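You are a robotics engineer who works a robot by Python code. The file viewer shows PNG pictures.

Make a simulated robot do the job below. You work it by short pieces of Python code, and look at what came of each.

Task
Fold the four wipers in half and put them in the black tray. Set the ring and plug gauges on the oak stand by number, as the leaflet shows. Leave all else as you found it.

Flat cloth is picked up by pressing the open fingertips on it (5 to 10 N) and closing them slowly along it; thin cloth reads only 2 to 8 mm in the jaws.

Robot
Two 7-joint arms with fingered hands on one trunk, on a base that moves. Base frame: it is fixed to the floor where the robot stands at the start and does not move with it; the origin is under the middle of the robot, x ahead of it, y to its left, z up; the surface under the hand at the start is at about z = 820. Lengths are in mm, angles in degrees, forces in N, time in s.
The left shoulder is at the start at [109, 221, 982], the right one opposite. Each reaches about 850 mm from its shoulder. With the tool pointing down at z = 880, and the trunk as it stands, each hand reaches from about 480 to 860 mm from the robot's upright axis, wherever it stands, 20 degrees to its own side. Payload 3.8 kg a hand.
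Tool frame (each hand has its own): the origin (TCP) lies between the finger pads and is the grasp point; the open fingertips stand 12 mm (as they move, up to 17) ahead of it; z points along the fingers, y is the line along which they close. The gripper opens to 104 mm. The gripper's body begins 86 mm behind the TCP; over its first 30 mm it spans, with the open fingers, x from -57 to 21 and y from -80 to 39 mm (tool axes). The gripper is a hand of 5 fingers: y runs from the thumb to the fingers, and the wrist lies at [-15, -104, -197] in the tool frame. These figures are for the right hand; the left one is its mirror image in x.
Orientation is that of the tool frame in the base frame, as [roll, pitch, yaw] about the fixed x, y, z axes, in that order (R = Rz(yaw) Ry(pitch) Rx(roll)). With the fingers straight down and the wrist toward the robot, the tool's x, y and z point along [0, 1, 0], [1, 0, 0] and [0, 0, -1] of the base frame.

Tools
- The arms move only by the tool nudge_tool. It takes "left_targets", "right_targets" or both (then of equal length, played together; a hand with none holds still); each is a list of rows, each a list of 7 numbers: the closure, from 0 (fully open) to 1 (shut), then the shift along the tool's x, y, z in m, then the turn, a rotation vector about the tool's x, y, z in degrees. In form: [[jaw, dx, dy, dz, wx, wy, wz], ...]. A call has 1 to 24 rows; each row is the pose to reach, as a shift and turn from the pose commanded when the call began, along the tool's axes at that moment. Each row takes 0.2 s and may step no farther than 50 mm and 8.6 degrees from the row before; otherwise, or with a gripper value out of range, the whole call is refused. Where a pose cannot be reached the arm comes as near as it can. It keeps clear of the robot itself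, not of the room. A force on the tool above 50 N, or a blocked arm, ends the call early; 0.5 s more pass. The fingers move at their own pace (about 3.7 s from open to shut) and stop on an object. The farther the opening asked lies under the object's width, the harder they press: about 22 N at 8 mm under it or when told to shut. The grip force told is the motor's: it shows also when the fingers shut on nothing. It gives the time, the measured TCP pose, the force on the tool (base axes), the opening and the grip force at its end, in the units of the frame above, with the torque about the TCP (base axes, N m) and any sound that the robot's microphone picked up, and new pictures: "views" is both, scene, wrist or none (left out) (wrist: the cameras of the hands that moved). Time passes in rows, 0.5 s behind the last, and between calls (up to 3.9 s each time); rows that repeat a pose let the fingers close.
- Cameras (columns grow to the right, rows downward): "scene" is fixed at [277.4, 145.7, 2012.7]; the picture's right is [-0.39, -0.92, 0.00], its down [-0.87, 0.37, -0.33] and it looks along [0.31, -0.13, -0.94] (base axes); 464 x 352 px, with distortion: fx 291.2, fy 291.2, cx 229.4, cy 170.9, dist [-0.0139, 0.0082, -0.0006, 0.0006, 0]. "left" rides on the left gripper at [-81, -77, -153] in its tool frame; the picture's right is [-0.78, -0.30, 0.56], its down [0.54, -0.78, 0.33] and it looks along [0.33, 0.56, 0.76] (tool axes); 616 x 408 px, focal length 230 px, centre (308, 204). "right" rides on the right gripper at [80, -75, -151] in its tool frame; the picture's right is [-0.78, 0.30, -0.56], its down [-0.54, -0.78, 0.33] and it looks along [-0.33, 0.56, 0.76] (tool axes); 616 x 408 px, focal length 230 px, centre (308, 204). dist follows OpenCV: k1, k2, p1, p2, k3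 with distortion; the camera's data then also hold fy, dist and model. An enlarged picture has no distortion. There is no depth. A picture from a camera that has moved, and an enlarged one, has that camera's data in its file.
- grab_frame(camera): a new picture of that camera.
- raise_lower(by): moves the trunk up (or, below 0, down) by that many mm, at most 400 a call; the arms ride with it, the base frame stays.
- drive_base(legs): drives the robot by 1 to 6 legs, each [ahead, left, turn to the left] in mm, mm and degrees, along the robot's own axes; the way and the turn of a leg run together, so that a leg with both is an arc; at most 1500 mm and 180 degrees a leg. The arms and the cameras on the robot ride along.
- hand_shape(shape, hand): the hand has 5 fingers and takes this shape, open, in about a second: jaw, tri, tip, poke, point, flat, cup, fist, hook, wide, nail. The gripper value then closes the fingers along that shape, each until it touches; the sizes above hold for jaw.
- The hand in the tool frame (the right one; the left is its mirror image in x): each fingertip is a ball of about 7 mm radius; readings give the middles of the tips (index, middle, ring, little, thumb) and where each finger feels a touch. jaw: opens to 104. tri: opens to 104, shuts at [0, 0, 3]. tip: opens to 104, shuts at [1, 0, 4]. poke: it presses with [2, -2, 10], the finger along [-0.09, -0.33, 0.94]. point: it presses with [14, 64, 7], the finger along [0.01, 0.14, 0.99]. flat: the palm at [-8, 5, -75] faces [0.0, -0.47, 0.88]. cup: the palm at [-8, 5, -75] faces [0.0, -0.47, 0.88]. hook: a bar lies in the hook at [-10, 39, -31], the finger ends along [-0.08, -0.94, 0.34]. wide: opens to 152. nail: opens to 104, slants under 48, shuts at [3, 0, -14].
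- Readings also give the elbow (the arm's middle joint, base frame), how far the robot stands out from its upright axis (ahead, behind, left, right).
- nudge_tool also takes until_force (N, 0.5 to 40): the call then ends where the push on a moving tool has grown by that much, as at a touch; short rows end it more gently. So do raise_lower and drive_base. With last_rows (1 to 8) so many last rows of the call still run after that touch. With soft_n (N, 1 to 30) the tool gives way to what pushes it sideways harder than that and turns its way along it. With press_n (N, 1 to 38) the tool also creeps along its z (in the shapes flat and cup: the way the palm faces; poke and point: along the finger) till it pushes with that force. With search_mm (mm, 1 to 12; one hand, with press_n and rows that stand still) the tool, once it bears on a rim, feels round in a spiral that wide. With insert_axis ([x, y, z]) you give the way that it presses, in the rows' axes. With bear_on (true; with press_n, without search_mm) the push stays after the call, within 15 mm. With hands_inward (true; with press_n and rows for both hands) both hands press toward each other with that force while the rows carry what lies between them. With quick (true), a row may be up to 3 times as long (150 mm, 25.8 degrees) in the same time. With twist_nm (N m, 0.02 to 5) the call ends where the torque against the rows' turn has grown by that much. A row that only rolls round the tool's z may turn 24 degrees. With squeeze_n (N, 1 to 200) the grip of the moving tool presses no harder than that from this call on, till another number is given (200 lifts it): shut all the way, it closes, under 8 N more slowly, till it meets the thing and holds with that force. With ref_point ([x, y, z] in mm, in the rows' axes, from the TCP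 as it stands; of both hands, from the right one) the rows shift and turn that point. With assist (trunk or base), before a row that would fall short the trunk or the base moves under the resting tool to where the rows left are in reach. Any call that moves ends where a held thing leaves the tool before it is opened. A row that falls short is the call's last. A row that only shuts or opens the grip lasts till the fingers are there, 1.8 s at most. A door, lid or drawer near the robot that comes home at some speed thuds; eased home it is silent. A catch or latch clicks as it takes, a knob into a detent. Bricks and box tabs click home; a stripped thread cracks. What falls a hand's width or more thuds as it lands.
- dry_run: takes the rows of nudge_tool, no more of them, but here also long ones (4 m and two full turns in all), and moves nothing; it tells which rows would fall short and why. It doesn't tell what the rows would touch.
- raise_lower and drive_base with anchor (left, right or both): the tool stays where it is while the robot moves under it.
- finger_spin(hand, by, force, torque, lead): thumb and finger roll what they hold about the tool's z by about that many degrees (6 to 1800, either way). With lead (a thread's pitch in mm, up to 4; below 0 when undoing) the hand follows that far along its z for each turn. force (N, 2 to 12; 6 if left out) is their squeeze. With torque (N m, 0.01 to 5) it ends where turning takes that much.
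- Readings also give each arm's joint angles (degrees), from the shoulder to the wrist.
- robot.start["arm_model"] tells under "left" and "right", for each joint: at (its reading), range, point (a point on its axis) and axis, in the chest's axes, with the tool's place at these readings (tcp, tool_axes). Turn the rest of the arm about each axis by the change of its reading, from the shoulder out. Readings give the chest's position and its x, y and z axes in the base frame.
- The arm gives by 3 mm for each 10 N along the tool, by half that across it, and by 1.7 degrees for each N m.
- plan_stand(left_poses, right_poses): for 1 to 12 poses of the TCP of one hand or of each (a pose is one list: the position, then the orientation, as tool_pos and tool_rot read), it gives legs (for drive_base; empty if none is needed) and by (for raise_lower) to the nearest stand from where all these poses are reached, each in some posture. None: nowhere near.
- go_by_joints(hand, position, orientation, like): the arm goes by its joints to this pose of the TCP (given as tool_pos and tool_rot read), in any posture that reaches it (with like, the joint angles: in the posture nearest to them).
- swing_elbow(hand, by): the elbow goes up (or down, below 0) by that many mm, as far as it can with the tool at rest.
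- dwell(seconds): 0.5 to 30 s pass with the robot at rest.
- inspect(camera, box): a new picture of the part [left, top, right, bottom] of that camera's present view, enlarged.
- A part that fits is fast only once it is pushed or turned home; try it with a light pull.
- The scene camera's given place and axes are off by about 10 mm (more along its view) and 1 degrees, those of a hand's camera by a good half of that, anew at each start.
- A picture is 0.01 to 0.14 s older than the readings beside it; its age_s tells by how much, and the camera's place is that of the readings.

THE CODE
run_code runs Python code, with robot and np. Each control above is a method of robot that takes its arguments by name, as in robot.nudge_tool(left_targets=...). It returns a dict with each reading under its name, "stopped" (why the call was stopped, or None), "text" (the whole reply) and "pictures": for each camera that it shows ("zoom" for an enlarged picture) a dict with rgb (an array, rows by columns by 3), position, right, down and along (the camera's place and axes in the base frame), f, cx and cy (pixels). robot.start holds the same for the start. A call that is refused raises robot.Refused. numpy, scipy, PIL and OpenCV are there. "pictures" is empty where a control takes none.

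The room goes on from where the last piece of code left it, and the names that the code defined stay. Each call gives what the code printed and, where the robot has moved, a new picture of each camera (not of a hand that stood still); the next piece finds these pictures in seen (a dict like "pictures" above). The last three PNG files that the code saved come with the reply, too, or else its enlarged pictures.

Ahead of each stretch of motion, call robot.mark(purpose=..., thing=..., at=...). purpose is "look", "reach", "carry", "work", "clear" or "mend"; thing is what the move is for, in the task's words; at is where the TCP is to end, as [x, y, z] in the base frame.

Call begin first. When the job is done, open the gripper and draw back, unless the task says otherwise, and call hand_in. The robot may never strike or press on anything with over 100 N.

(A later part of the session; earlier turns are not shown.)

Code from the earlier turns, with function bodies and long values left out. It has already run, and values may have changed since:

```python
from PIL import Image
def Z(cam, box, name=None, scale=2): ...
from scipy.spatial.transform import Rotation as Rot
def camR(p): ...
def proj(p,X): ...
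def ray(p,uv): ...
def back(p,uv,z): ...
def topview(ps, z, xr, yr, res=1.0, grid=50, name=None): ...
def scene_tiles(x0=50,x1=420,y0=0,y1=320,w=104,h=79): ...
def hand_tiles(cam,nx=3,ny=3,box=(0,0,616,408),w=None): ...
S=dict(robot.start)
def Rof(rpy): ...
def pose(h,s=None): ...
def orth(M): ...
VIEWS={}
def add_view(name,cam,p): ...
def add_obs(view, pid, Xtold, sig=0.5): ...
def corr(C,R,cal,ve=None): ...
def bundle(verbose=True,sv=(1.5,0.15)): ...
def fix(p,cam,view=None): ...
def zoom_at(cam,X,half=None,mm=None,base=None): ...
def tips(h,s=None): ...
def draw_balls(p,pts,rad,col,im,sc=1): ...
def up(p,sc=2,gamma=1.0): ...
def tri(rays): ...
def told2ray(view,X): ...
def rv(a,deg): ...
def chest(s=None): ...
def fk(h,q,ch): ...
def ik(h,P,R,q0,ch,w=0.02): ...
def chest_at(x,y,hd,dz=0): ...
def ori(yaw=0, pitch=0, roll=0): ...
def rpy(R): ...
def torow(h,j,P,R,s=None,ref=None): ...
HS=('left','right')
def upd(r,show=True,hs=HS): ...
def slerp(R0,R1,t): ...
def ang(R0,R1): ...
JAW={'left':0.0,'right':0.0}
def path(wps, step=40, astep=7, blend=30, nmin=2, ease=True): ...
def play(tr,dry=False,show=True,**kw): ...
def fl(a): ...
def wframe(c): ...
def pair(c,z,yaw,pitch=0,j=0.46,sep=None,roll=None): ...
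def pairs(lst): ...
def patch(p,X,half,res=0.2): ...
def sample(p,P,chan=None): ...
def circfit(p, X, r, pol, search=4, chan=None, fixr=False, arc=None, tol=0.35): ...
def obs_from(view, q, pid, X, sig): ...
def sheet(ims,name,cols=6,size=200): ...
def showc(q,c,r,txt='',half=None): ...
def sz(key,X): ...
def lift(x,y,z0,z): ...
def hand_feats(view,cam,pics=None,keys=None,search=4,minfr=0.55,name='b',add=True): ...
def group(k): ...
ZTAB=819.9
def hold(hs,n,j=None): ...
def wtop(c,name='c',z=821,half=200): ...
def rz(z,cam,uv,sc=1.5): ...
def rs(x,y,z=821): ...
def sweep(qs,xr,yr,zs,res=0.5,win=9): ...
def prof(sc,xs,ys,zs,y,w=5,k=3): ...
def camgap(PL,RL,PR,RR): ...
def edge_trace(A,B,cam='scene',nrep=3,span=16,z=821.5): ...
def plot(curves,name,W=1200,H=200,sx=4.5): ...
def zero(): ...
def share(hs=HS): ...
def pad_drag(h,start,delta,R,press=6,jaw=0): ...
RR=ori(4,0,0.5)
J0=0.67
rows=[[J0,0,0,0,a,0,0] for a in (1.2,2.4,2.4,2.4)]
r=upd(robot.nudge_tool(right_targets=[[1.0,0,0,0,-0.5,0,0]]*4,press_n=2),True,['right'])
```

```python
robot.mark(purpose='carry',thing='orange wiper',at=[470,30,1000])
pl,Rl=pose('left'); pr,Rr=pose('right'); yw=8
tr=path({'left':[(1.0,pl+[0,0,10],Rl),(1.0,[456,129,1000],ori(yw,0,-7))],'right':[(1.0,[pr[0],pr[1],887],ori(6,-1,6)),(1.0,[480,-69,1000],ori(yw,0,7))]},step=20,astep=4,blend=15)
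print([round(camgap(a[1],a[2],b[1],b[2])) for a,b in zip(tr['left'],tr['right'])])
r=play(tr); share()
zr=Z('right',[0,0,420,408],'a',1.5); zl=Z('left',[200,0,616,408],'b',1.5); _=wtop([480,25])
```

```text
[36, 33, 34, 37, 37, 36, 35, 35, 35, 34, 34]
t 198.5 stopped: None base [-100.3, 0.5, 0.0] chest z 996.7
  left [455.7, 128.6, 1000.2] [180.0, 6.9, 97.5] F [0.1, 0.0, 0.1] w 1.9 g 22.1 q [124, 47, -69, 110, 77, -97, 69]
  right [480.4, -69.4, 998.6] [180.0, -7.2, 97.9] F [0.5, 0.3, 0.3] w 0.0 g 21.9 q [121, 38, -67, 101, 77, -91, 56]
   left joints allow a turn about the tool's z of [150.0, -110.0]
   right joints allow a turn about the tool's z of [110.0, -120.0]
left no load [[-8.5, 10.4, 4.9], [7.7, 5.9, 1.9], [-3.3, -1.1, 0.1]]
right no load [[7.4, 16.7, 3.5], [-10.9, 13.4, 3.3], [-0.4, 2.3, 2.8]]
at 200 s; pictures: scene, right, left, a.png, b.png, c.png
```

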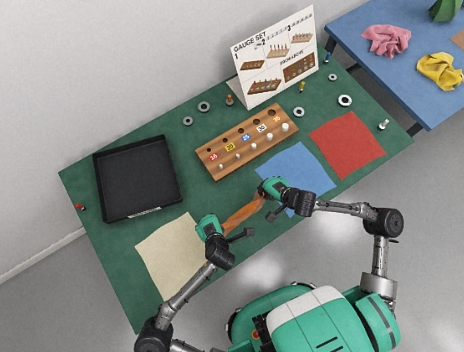

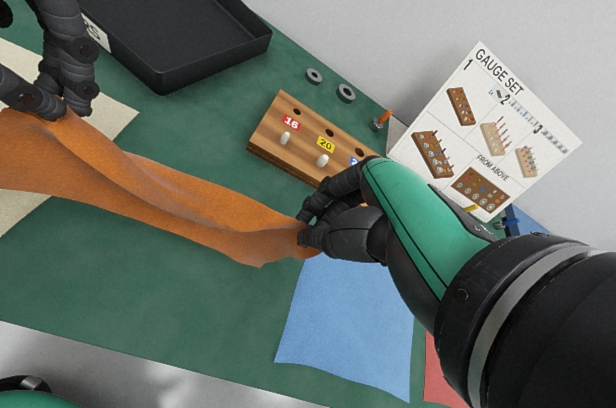

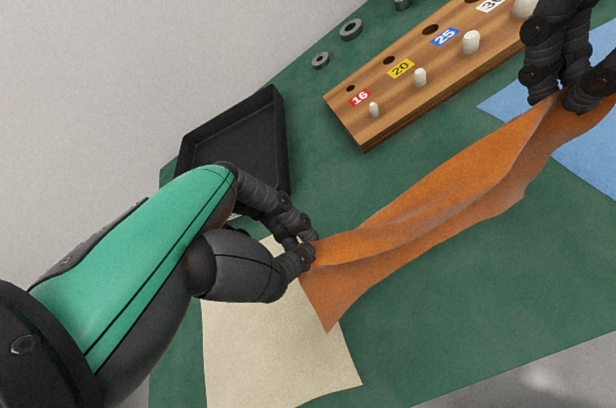

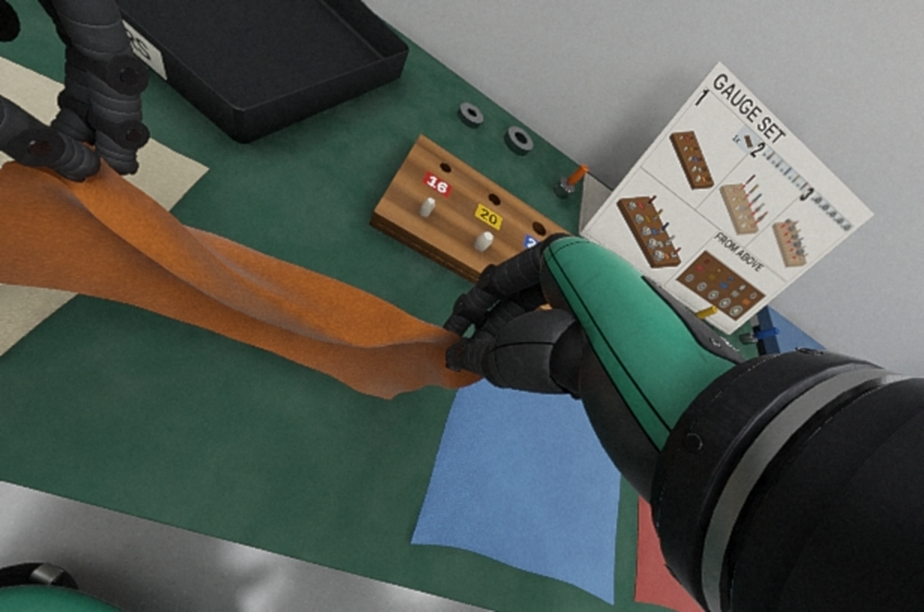

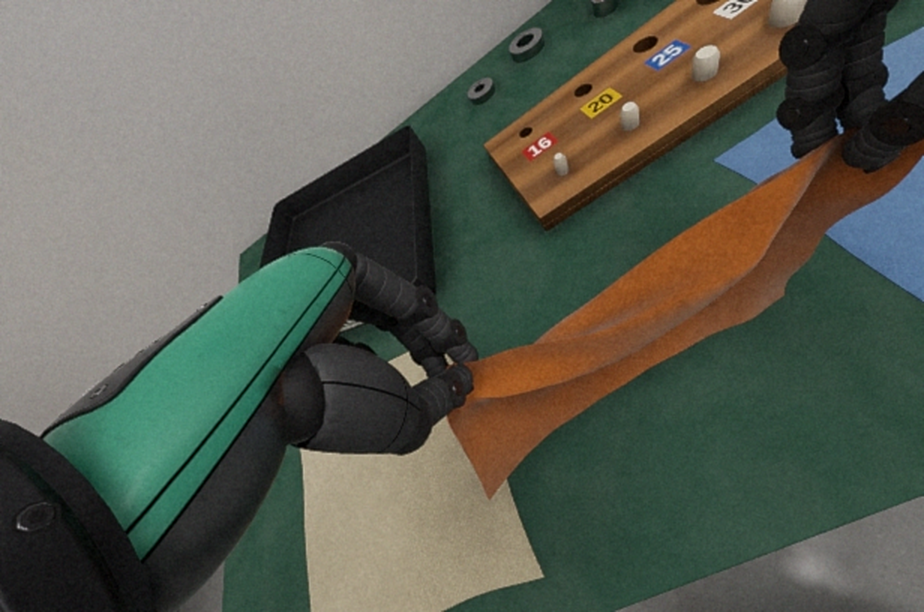

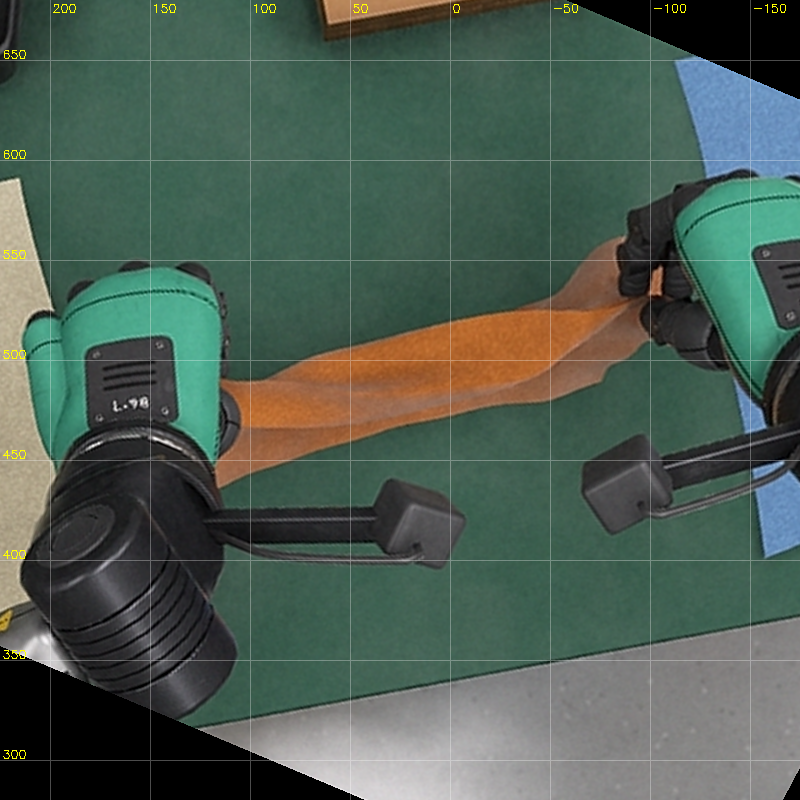

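```python
# earlier right-camera view (t=181) showed the feet; rebuild its pose from the told tool pose
def cam_from_tool(h,P,R):
    V=VIEWS['R0' if h=='right' else 'L0']; p0,R0=pose(h,robot.start)
    C=P+R@(R0.T@(V['C']-p0)); Rc=V['R']@R0@R.T
    return fix(dict(position=C,right=Rc[0],down=Rc[1],along=Rc[2],f=230.1,cx=308.,cy=204.),h)
q=cam_from_tool('right',np.array([315.6,-75.4,847.4]),Rof([-165.5,-5.7,98.2]))
for z in (0,30):
    print('left foot',back(q,np.array([[102,160.],[0,70]]),z),'right foot',back(q,np.array([[365,292.],[410,312]]),z))
for z in (100,200,260): print('base',z,back(q,np.array([[70,245.],[120,250],[215,312],[232,345],[190,290]]),z))
q2=cam_from_tool('left',np.array([291.5,118.4,848.9]),Rof([-165.4,4.6,87.4]))
print('left foot by left cam',back(q2,np.array([[316,288.],[160,378]]),15))
print(tri([(q['position'],ray(q,np.array([102,160.]))),(q2['position'],ray(q2,np.array([316,288.])))]))
print('trunk knee',tri([(q['position'],ray(q,np.array([80,285.]))),(q2['position'],ray(q2,np.array([437,348.])))]))
```

```text
left foot [[299.6 484.2   0. ]
 [338.8 896.5   0. ]] right foot [[  534.8  -756.6     0. ]
 [  606.6 -1068.      0. ]]
left foot [[298.6 469.7  30. ]
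 [336.8 870.1  30. ]] right foot [[  527.   -735.1    30. ]
 [  596.7 -1037.4    30. ]]
base 100 [[  48.1  303.8  100. ]
 [ 109.2  194.1  100. ]
 [ 110.7 -176.   100. ]
 [  54.8 -296.4  100. ]
 [ 124.5  -59.3  100. ]]
base 200 [[  71.6  269.6  200. ]
 [ 126.1  171.6  200. ]
 [ 127.5 -158.8  200. ]
 [  77.6 -266.3  200. ]
 [ 139.8  -54.6  200. ]]
base 260 [[  85.7  249.1  260. ]
 [ 136.3  158.2  260. ]
 [ 137.5 -148.5  260. ]
 [  91.2 -248.2  260. ]
 [ 149.   -51.8  260. ]]
left foot by left cam [[ 299.8  487.    15. ]
 [ 304.6 1584.1   15. ]]
(array([ 306.5,  565.9, -167.7]), [1.7480757520604944, 1.7480757520605736])
trunk knee (array([ 82.8, 117.8, 471. ]), [8.981783131756494, 8.981783131756451])
at 200 s; pictures: none, as the robot has not moved
```

```python
TC=np.array([808.,365.]); TY=-5.3; ZFL=823.
def trayP(a,b=0): return TC+(rv([0,0,1],TY)@[a,b,0])[:2]
def drive_to(x,y,hd,show=True,**kw):
    b=S['robot x, y, heading']; d=rv([0,0,1],-b[2])@[x-b[0],y-b[1],0]; th=np.radians(hd-b[2])
    # a leg with a turn is an arc: invert it
    if abs(th)>1e-4:
        V=np.array([[np.sin(th),-(1-np.cos(th))],[1-np.cos(th),np.sin(th)]])/th; d[:2]=np.linalg.solve(V,d[:2])
    return upd(robot.drive_base(legs=[[float(d[0]),float(d[1]),float(hd-b[2])]],**kw),show)
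ch=chest_at(15,335,0)
for a,hh,pt in ((68,150,30),(68,130,30),(10,70,26),(-55,24,22),(100,150,35)):
    pp=pair(trayP(a),ZFL+hh,TY,pt,1,204,6)
    print(a,hh,[ (np.round(x[0]).tolist(),round(x[1],1)) for x in [ik(h,pp[h][1],pp[h][2],S[h+'_joint angles'],ch) for h in HS]])
robot.mark(purpose='carry',thing='orange wiper',at=fl([*trayP(-55),ZFL+24]))
r=drive_to(15,335,0)
```

```text
68 150 [([116.0, 21.0, -78.0, 49.0, 60.0, -40.0, 32.0], np.float64(0.0)), ([117.0, 17.0, -81.0, 56.0, 41.0, -52.0, 58.0], np.float64(0.0))]
68 130 [([114.0, 22.0, -79.0, 51.0, 58.0, -39.0, 34.0], np.float64(0.0)), ([115.0, 17.0, -82.0, 57.0, 39.0, -52.0, 60.0], np.float64(0.0))]
10 70 [([109.0, 35.0, -80.0, 74.0, 49.0, -44.0, 48.0], np.float64(0.0)), ([109.0, 26.0, -81.0, 77.0, 34.0, -60.0, 68.0], np.float64(0.0))]
-55 24 [([104.0, 45.0, -81.0, 92.0, 44.0, -49.0, 57.0], np.float64(0.0)), ([104.0, 33.0, -82.0, 94.0, 32.0, -68.0, 75.0], np.float64(0.0))]
100 150 [([115.0, 14.0, -79.0, 36.0, 62.0, -31.0, 26.0], np.float64(0.0)), ([116.0, 12.0, -83.0, 46.0, 38.0, -44.0, 58.0], np.float64(0.0))]
t 202.5 stopped: None base [15.3, 334.5, -0.2] chest z 996.2
  left [572.8, 462.4, 999.5] [-179.9, 7.1, 97.7] F [0.7, 0.0, -0.2] w 1.9 g 22.1 q [124, 47, -69, 110, 76, -98, 70]
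  right [596.7, 264.3, 998.0] [-179.9, -7.0, 97.6] F [0.5, 0.3, -0.2] w 0.0 g 22.0 q [121, 38, -67, 101, 77, -91, 56]
at 203 s; pictures: scene, right, left
```

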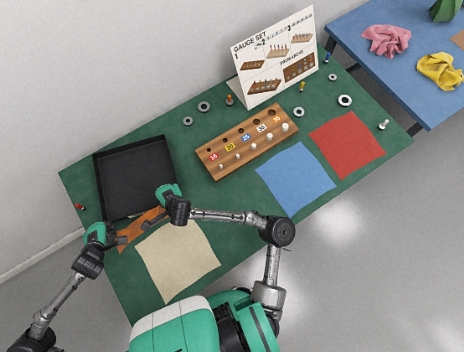

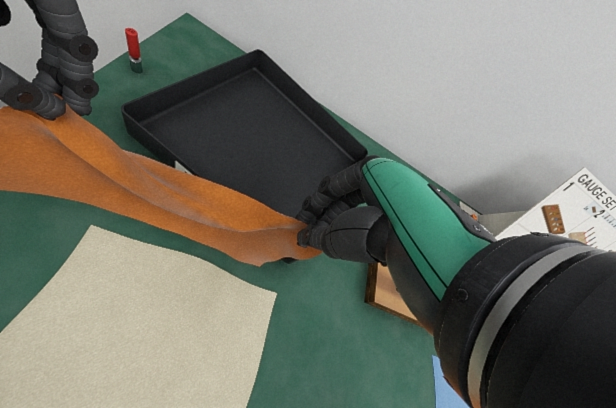

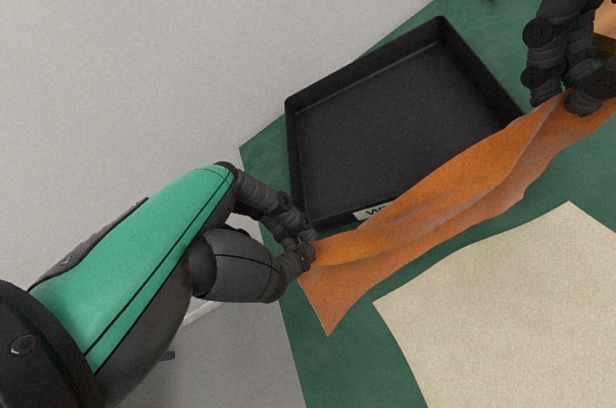

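```python
ims=hand_feats('R3','right',keys=['p16t'],search=8)
def pairk(c,z,yaw,pitch,j=1.0,sep=204,roll=6,off=None):
    # as pair, but places the pinch points (tool y offsets) on the line
    pp=pair(c,z,yaw,pitch,j,sep,roll); off=off or POFF
    return {h:(pp[h][0],pp[h][1]-pp[h][2]@[0,off[h],0],pp[h][2]) for h in HS}
POFF={'left':4,'right':8}
tr=path(pairs([pairk(trayP(-150),1020,TY+4,8),pairk(trayP(-20),1015,TY,20),pairk(trayP(74),ZFL+150,TY,28)]),step=36,astep=5,blend=35)
print([round(camgap(a[1],a[2],b[1],b[2])) for a,b in zip(tr['left'],tr['right'])],[round(np.linalg.norm(a[1]-b[1])) for a,b in zip(tr['left'],tr['right'])])
r=play(tr)
zr=Z('right',[0,0,420,408],'a',1.5); zl=Z('left',[200,0,616,408],'b',1.5); _=wtop([810,365])
```

```text
R3 {'p16t': (2.4, 0.2)}
[34, 33, 33, 32, 33, 33, 33, 33, 33, 33, 33, 33] [200, 201, 202, 204, 204, 204, 204, 204, 204, 204, 204, 204]
t 207.0 stopped: None base [15.2, 334.2, -0.3] chest z 996.4
  left [887.3, 458.6, 972.0] [152.0, 5.2, 82.0] F [0.3, 0.0, -0.4] w 1.9 g 21.5 q [114, 19, -72, 46, 58, -44, 28]
  right [864.4, 256.5, 969.7] [152.0, -5.4, 87.8] F [0.8, 0.3, 0.3] w 0.0 g 22.1 q [116, 16, -79, 54, 43, -54, 55]
   left joints allow a turn about the tool's z of [20.0, -50.0]
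   right joints allow a turn about the tool's z of [40.0, -50.0]
at 208 s; pictures: scene, right, left, a.png, b.png, c.png
```

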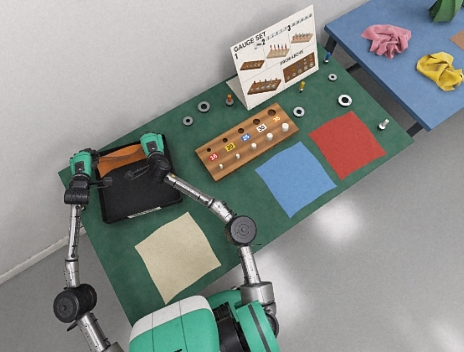

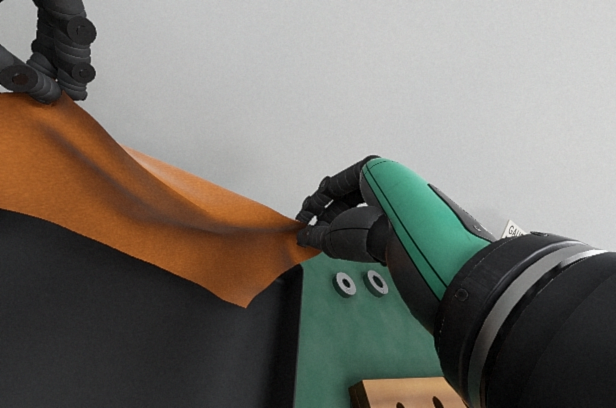

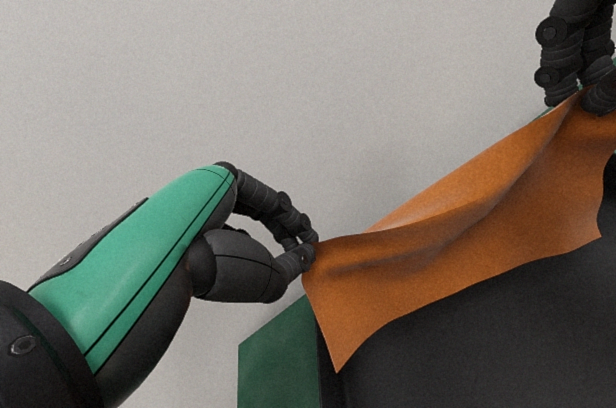

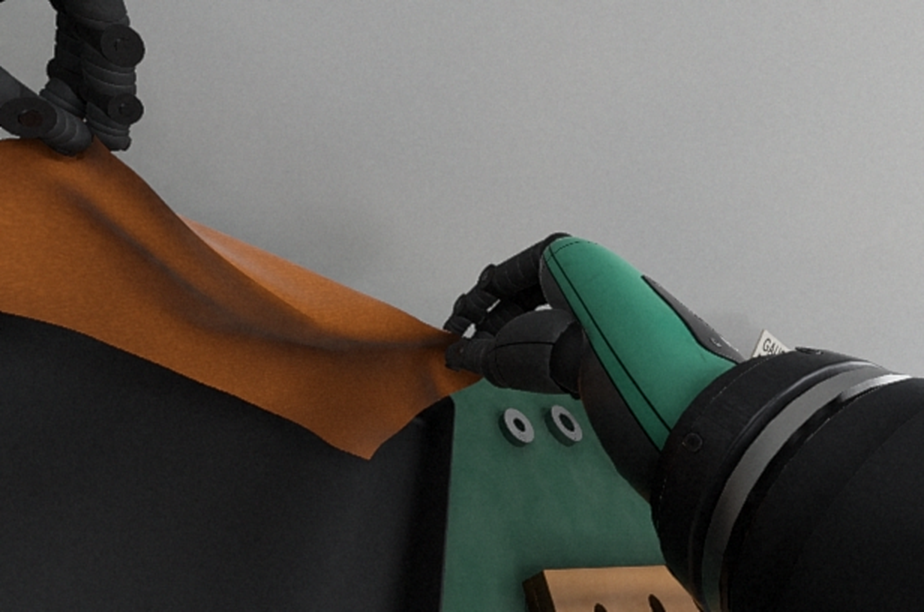

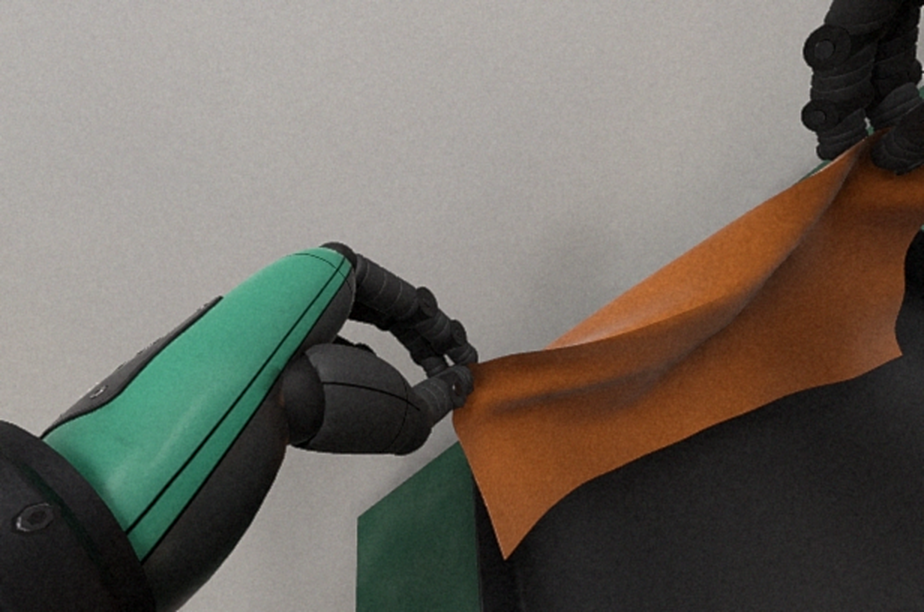

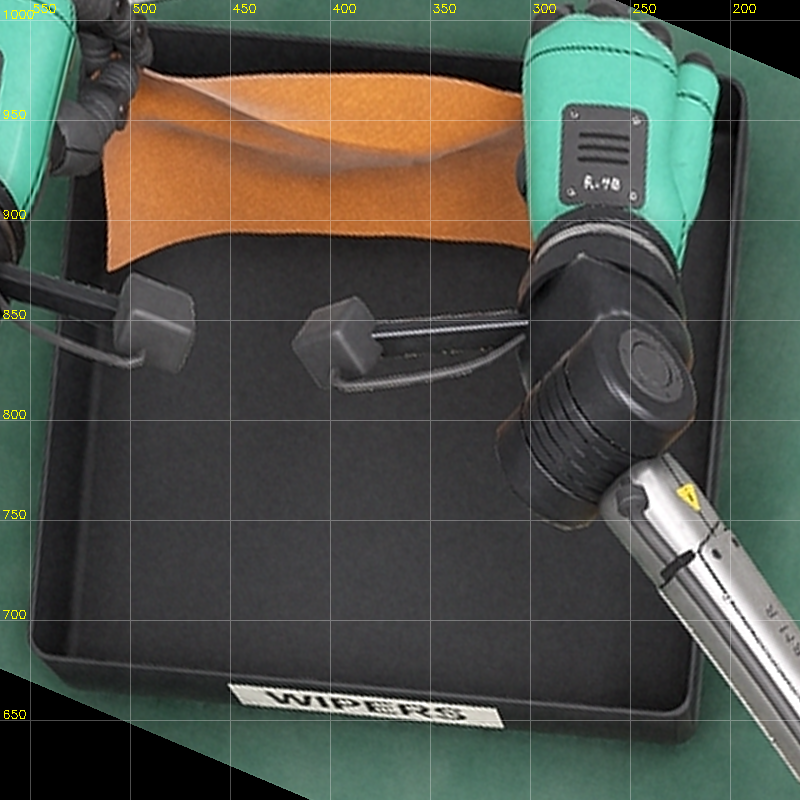

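```python
print('near-left',tri([rz(zl,'left',(506,558)),rs(875,511.5)]))
print('near-right',tri([rz(zl,'left',(901,356)),rz(zr,'right',(370,459))]))
print(pose('left')[0],pose('right')[0])
qs=[fix(zoom_at(h,[870,360,900],mm=90),h) for h in HS]; zs=np.arange(835,975,0.5)
xs,ys,zb,cf,sc=sweep(qs,(820,920),(290,430),zs,win=7)
Image.fromarray(np.hstack([prof(sc,xs,ys,zs,y,8,2) for y in (410,360,310)])).save('c.png')
```

```text
near-left (array([847.1, 494.2, 876.9]), [0.11212554417698088, 0.11212554417681272])
near-right (array([876.8, 253.5, 837.5]), [3.745104548410939, 3.745104548410696])
[887.3 458.6 972. ] [864.4 256.5 969.7]
at 208 s; pictures: c.png
```

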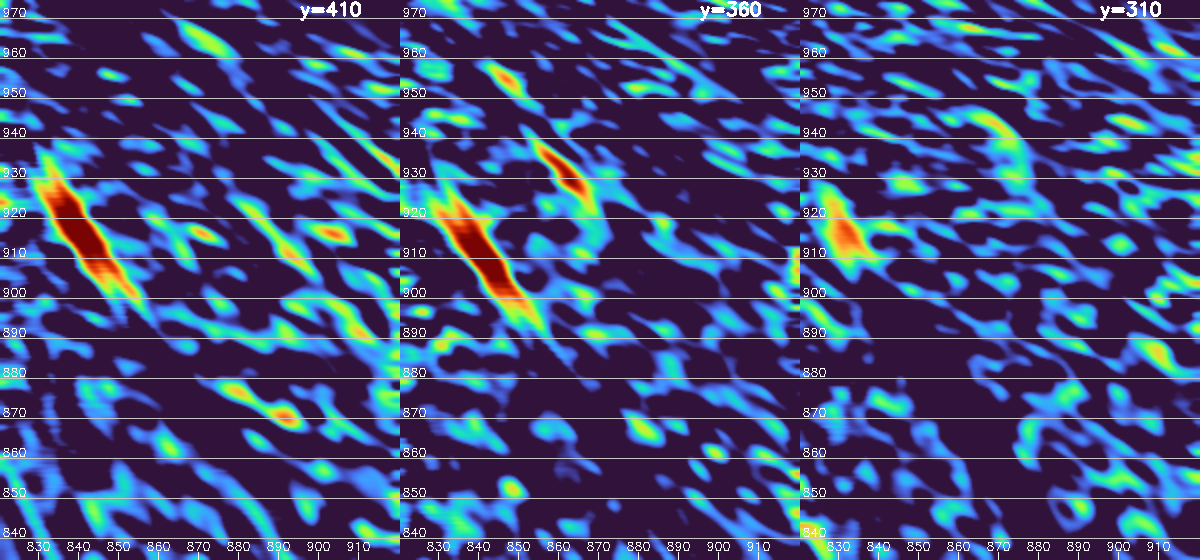

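```python
def lay(a_end,z0,sep=204,dy=0,a0=None,hs=None):
    w=[(a_end+152,128,30),(a_end+125,101,29),(a_end+85,87,27),(a_end+14,27,23),(a_end,22,22)] if hs is None else hs
    return path(pairs([pairk(trayP(a,dy),z0+hh,TY,pt,1.0,sep) for a,hh,pt in w]),step=14,astep=4,blend=10)
tr=lay(-58,ZFL); print(len(tr['left']))
r=play(tr)
zr=Z('right',[0,0,420,408],'a',1.5); zl=Z('left',[200,0,616,408],'b',1.5); _=wtop([810,365],z=826)
```

```text
18
t 212.3 stopped: None base [15.2, 334.2, -0.3] chest z 996.5
  left [755.7, 472.7, 843.1] [157.9, 5.8, 82.1] F [0.6, -0.1, 0.1] w 1.9 g 22.6 q [101, 46, -77, 94, 43, -51, 56]
  right [733.4, 270.3, 842.4] [157.8, -5.4, 86.7] F [0.6, 0.4, 0.4] w 0.0 g 21.9 q [105, 33, -83, 96, 31, -69, 78]
   left joints allow a turn about the tool's z of [110.0, -130.0]
   right joints allow a turn about the tool's z of [110.0, -140.0]
at 212 s; pictures: scene, right, left, a.png, b.png, c.png
```

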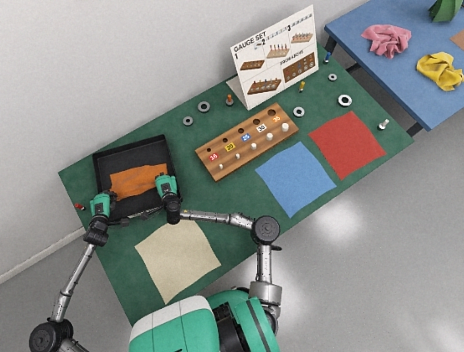

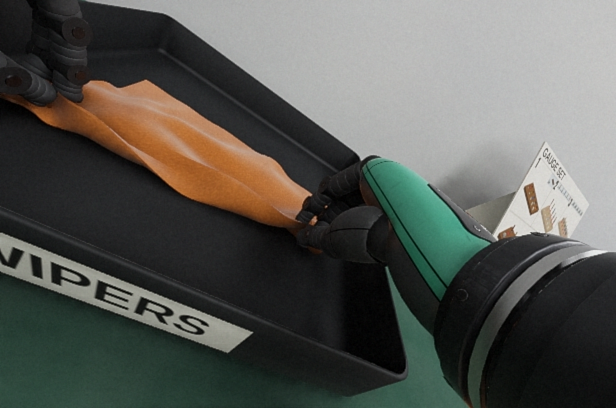

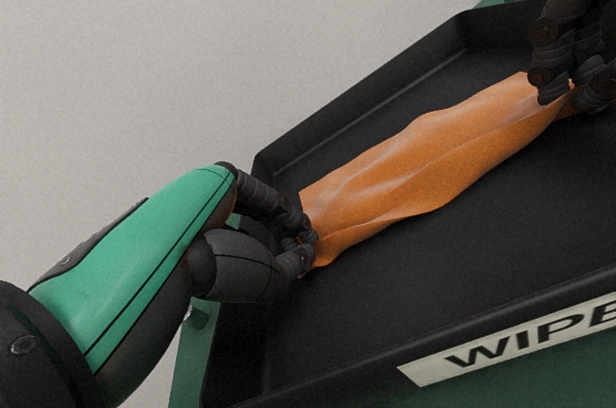

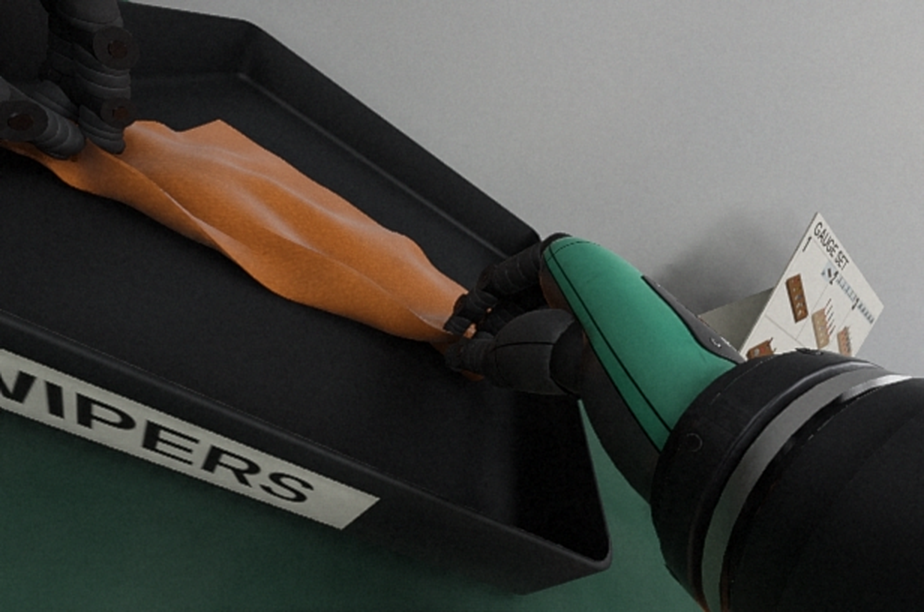

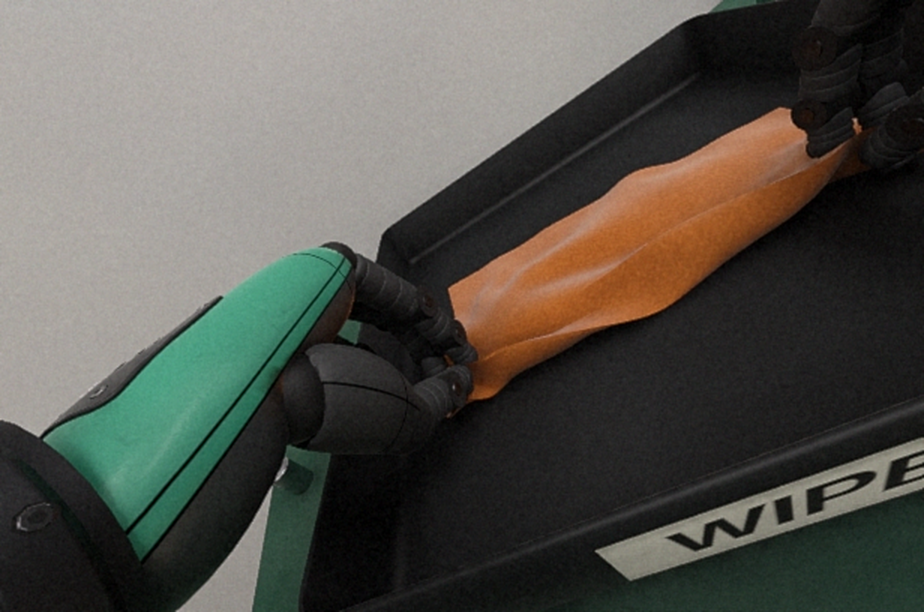

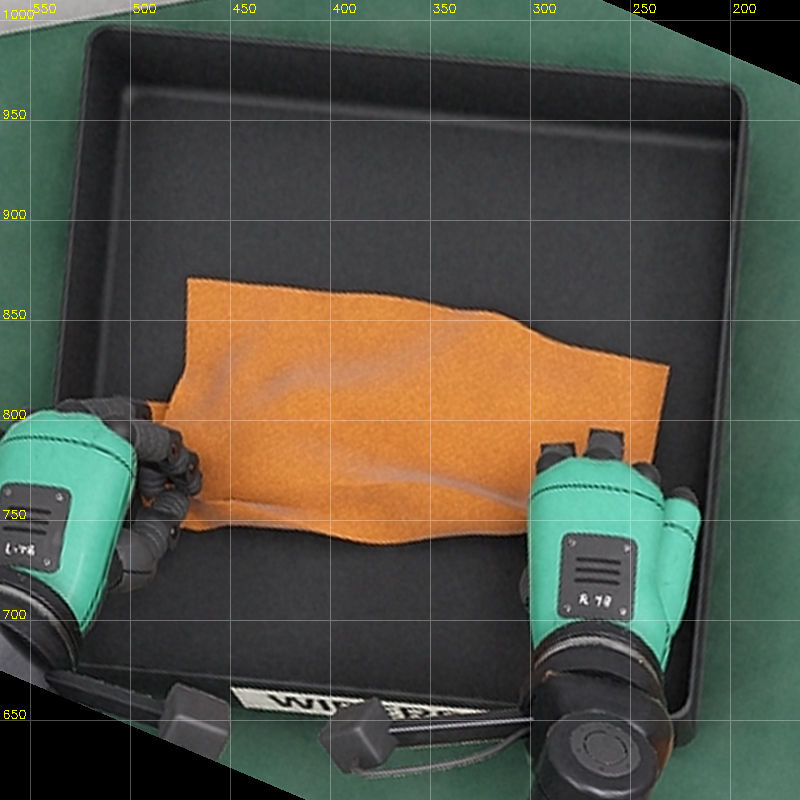

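```python
ch=chest()
for a,z,pt in ((-185,1000,5),(-60,880,5),(5,848,0),(5,848,5),(5,848,10),(15,848,10),(25,860,12),(25,870,15)):
    pp=pairk(trayP(a),z,TY,pt)
    print(a,z,pt,[ (np.round(x[0]).tolist(),round(float(x[1]),1)) for x in [ik(h,pp[h][1],pp[h][2],S[h+'_joint angles'],ch) for h in HS]])
```

```text
-185 1000 5 [([119.0, 49.0, -66.0, 102.0, 74.0, -86.0, 48.0], 0.0), ([121.0, 32.0, -68.0, 102.0, 65.0, -98.0, 70.0], 0.0)]
-60 880 5 [([108.0, 37.0, -73.0, 78.0, 64.0, -68.0, 39.0], 0.0), ([110.0, 27.0, -76.0, 82.0, 54.0, -77.0, 61.0], 0.0)]
5 848 0 [([108.0, 18.0, -69.0, 44.0, 66.0, -66.0, 22.0], 0.0), ([108.0, 14.0, -72.0, 53.0, 56.0, -71.0, 46.0], 0.0)]
5 848 5 [([106.0, 23.0, -71.0, 54.0, 64.0, -61.0, 28.0], 0.0), ([108.0, 18.0, -75.0, 61.0, 53.0, -68.0, 51.0], 0.0)]
5 848 10 [([105.0, 28.0, -73.0, 62.0, 61.0, -56.0, 33.0], 0.0), ([107.0, 21.0, -78.0, 67.0, 49.0, -65.0, 57.0], 0.0)]
15 848 10 [([106.0, 25.0, -73.0, 57.0, 61.0, -56.0, 31.0], 0.0), ([107.0, 20.0, -77.0, 64.0, 49.0, -64.0, 55.0], 0.0)]
25 860 12 [([106.0, 24.0, -72.0, 55.0, 61.0, -54.0, 30.0], 0.0), ([108.0, 19.0, -77.0, 62.0, 48.0, -63.0, 54.0], 0.0)]
25 870 15 [([107.0, 26.0, -73.0, 59.0, 59.0, -52.0, 33.0], 0.0), ([109.0, 20.0, -78.0, 65.0, 46.0, -62.0, 57.0], 0.0)]
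at 212 s; pictures: none, as the robot has not moved
```

```python
robot.mark(purpose='mend',thing='orange wiper',at=fl([*trayP(-180),1000]))
tr=path(pairs([pairk(trayP(-50),975,TY,10,1,206),pairk(trayP(-90),1015,TY,3,1,208),pairk(trayP(-185),1008,TY,0,1,208)]),step=26,astep=5,blend=25)
r=play(tr)
zr=Z('right',[0,0,420,408],'a',1.5); zl=Z('left',[200,0,616,408],'b',1.5); _=wtop([680,380],z=880)
```

```text
t 215.3 stopped: None base [15.2, 334.2, -0.3] chest z 995.6
  left [628.6, 485.7, 1008.1] [179.7, 5.8, 85.0] F [-0.1, 0.1, -0.1] w 1.9 g 22.0 q [122, 46, -67, 97, 78, -90, 46]
  right [605.5, 279.1, 1007.3] [179.7, -6.2, 85.0] F [0.4, 0.4, 0.1] w 0.0 g 21.2 q [124, 31, -69, 97, 71, -98, 68]
   left joints allow a turn about the tool's z of [110.0, -110.0]
   right joints allow a turn about the tool's z of [100.0, -130.0]
at 216 s; pictures: scene, right, left, a.png, b.png, c.png
```

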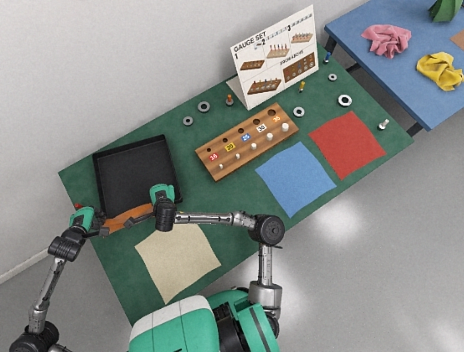

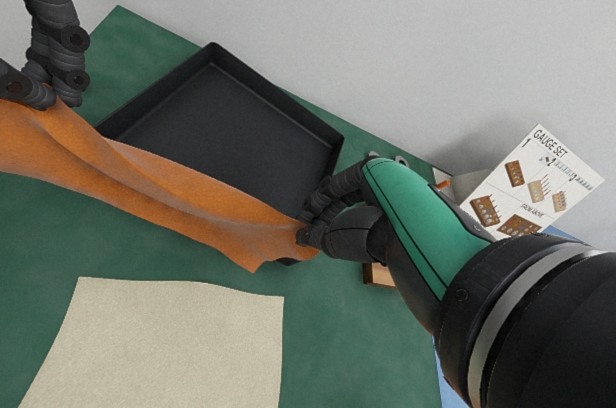

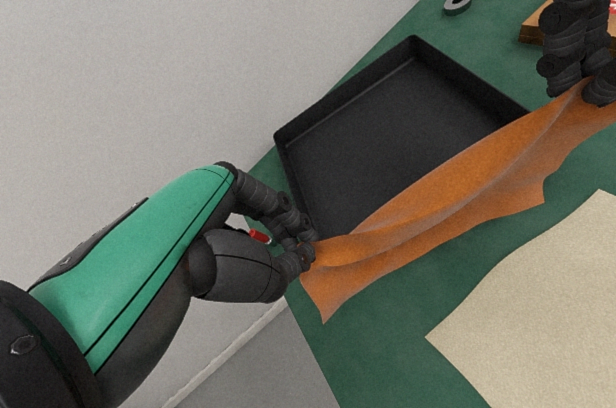

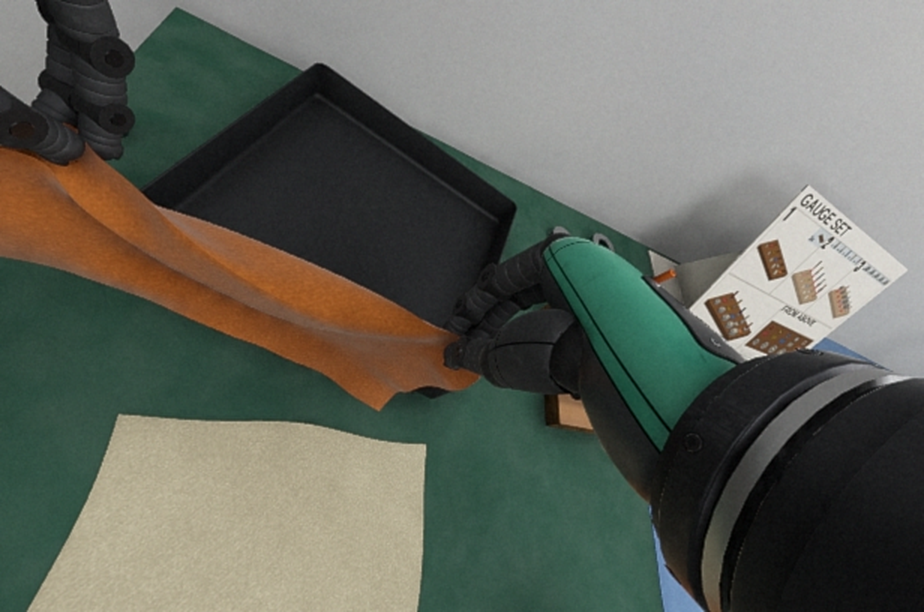

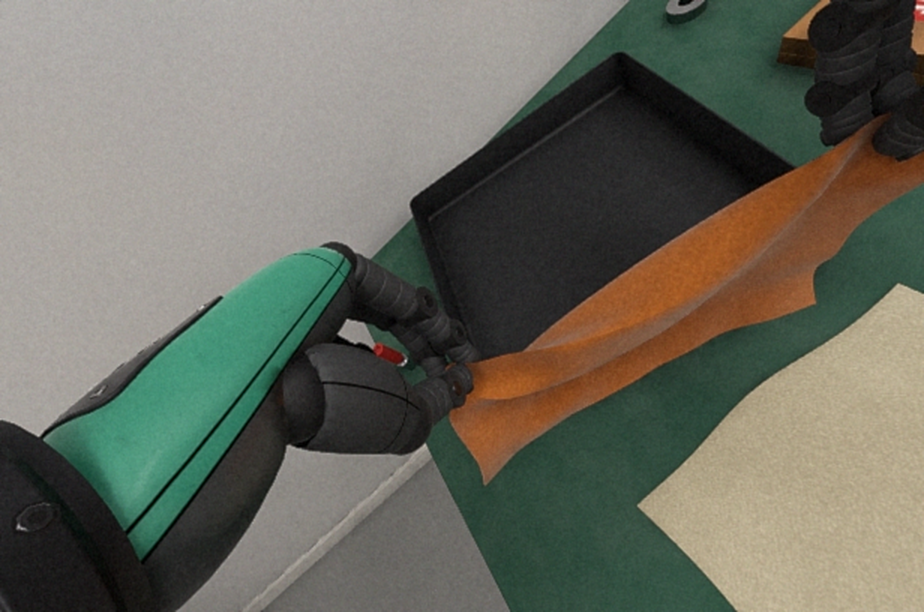

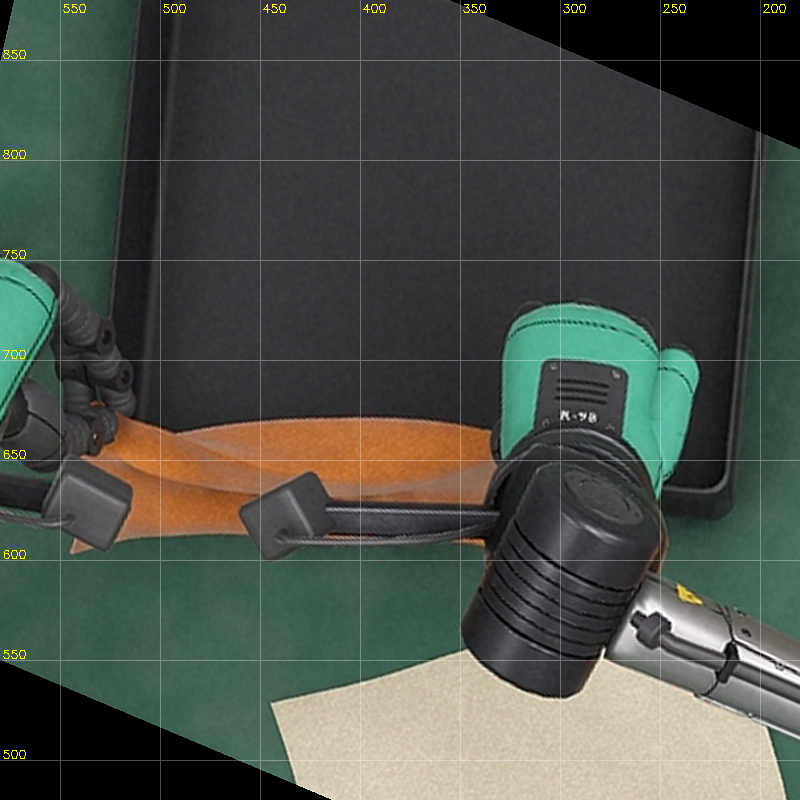

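```python
print('near-left',tri([rz(zl,'left',(486,485)),rs(603,544.5,880)]))
print('near-right',tri([rz(zl,'left',(815,303)),rz(zr,'right',(379,411))]))
print(pose('left')[0],pose('right')[0])
```

```text
near-left (array([590.2, 528.6, 924.6]), [0.06536215756015819, 0.06536215755987371])
near-right (array([600.7, 281.8, 862.1]), [0.03209111002120119, 0.03209111002139909])
[ 628.6  485.7 1008.1] [ 605.5  279.1 1007.3]
at 216 s; pictures: none, as the robot has not moved
```

```python
robot.mark(purpose='mend',thing='orange wiper',at=[490,30,875])
r=drive_to(-105,-10,0,show=False)
C=np.array([490,28.])
tr=path(pairs([pairk(C,ZTAB+146,-5,0,1,207),pairk(C,ZTAB+128,10,0,1,207),pairk(C,ZTAB+98,26,0,1,206),pairk(C,ZTAB+58,21,0,1,205)]),step=14,astep=4,blend=8)
print(len(tr['left'])); play(tr,dry=True)
r=play(tr)
zr=Z('right',[0,0,420,408],'a',1.5); zl=Z('left',[200,0,616,408],'b',1.5); _=wtop([490,25])
```

```text
17
['every row is in reach']
t 223.8 stopped: None base [-103.3, -7.0, 0.1] chest z 995.4
  left [450.3, 123.6, 876.5] [-179.9, 6.1, 111.3] F [0.3, -0.1, 0.2] w 1.6 g 22.0 q [112, 48, -76, 121, 62, -98, 90]
  right [519.7, -70.1, 877.3] [-180.0, -6.0, 111.2] F [0.7, 0.5, 0.3] w 0.0 g 21.8 q [106, 41, -70, 100, 71, -75, 40]
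   left joints allow a turn about the tool's z of [230.0, -120.0]
   right joints allow a turn about the tool's z of [130.0, -110.0]
at 226 s; pictures: scene, right, left, a.png, b.png, c.png
```

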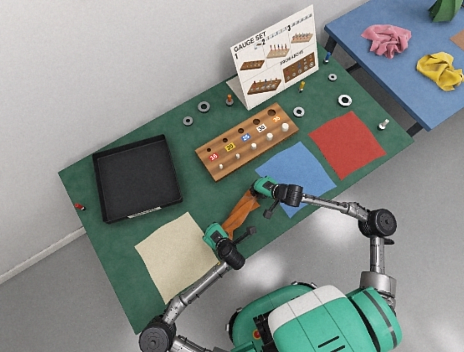

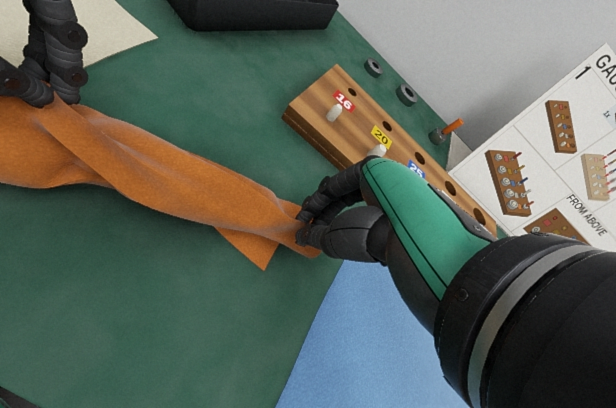

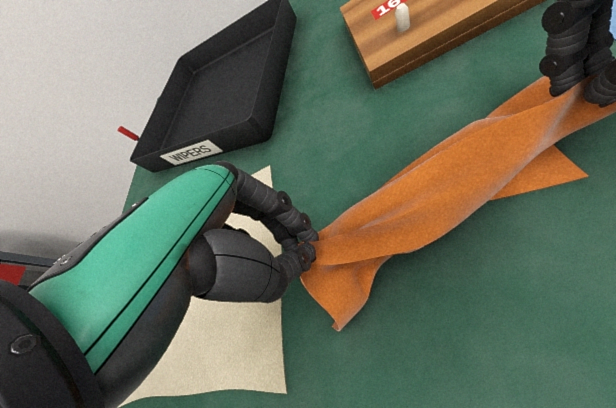

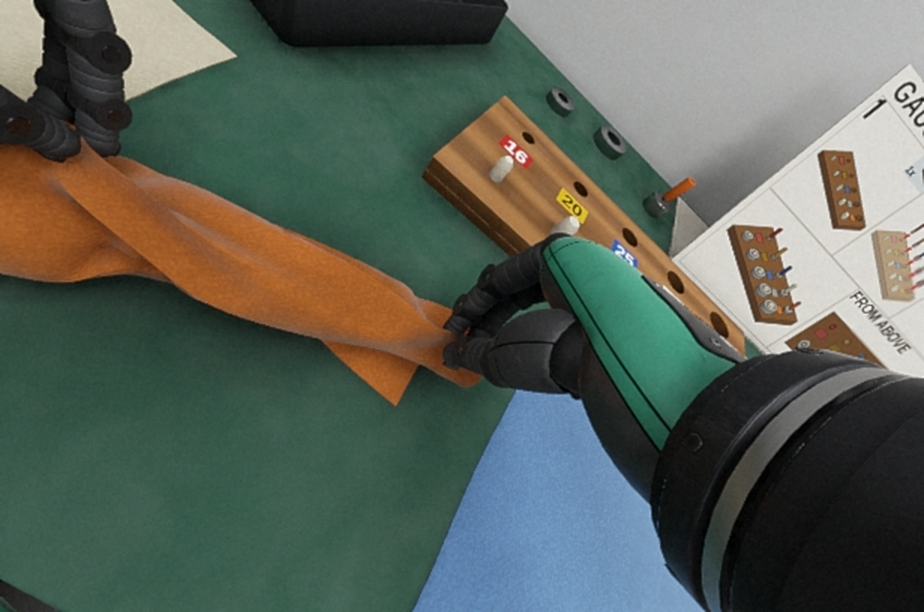

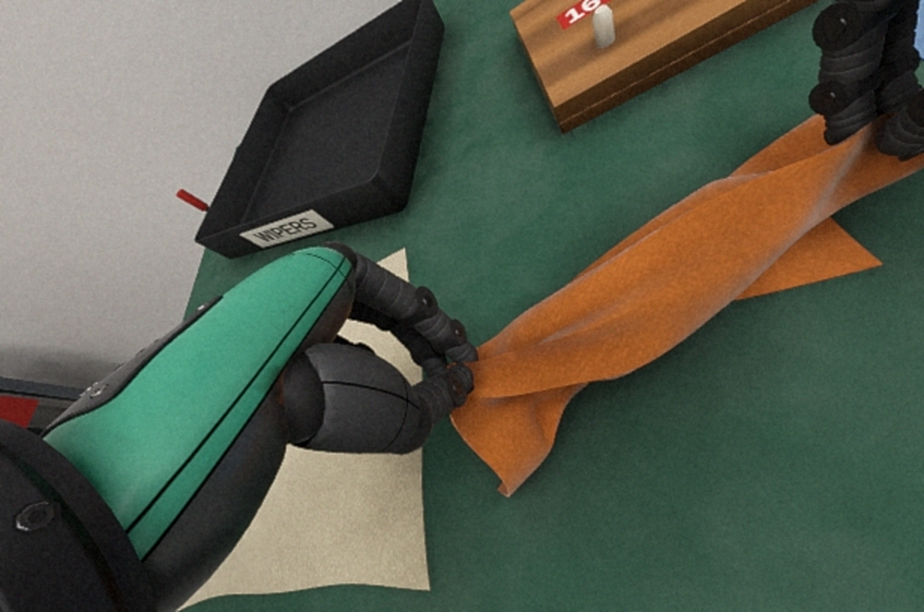

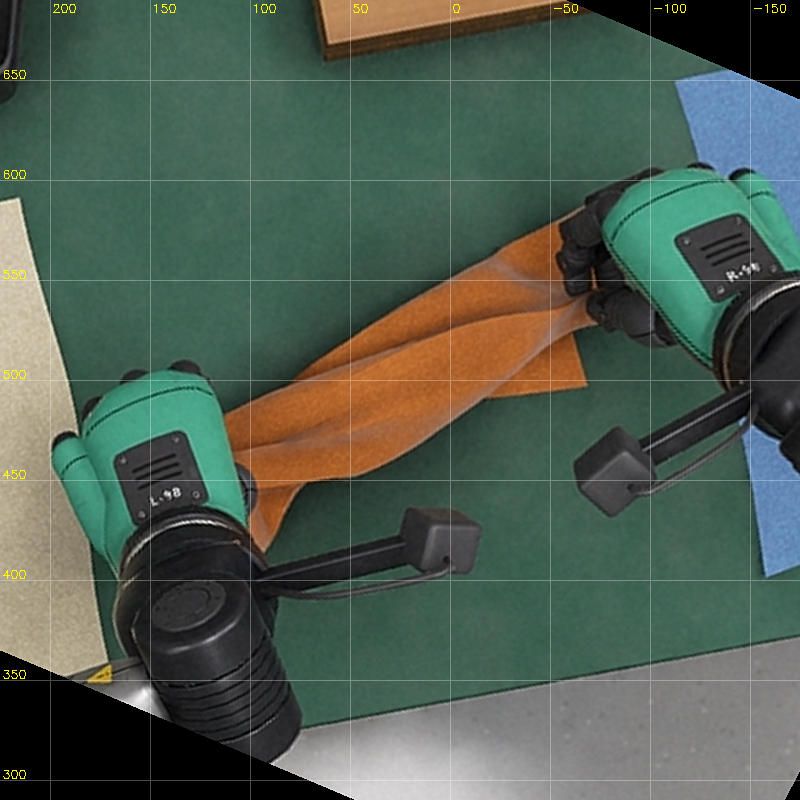

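```python
def HP(h,x,y,hh,yaw,roll=6,pitch=0,j=1.0):
    R=ori(yaw,pitch,-roll if h=='left' else roll); return (j,np.array([x,y,ZTAB+hh])-R@[0,POFF[h],0],R)
wp={'left':[HP('left',505,128,150,14),HP('left',568,134,152,6),HP('left',558,128,128,3),HP('left',482,112,90,14,10),HP('left',512,126,48,10,7)],
    'right':[HP('right',545,-66,102,14),HP('right',584,-62,102,6),HP('right',556,-62,55,3),HP('right',550,-64,48,14,8),HP('right',550,-66,45,10,7)]}
print([round(np.linalg.norm(a[1]-b[1])) for a,b in zip(wp['left'],wp['right'])])
tr=path(wp,step=20,astep=5,blend=10); print(len(tr['left']),[round(camgap(a[1],a[2],b[1],b[2])) for a,b in zip(tr['left'],tr['right'])])
play(tr,dry=True)
r=play(tr)
zr=Z('right',[0,0,420,408],'a',1.5); zl=Z('left',[200,0,616,408],'b',1.5); _=wtop([490,25])
```

```text
[204, 203, 204, 193, 196]
21 [34, 34, 34, 35, 37, 41, 43, 43, 43, 43, 47, 51, 53, 49, 46, 46, 47, 41, 34, 31, 30]
['every row is in reach']
t 234.6 stopped: None base [-103.3, -7.0, 0.1] chest z 995.4
  left [508.4, 125.5, 868.0] [179.8, 7.1, 99.8] F [0.2, -0.2, 0.3] w 1.6 g 21.8 q [111, 48, -77, 110, 61, -84, 72]
  right [542.3, -67.0, 864.8] [-179.7, -6.8, 99.7] F [0.7, 0.7, 0.0] w 0.0 g 22.0 q [108, 37, -74, 97, 65, -76, 52]
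   left joints allow a turn about the tool's z of [160.0, -140.0]
   right joints allow a turn about the tool's z of [120.0, -110.0]
at 235 s; pictures: scene, right, left, a.png, b.png, c.png
```

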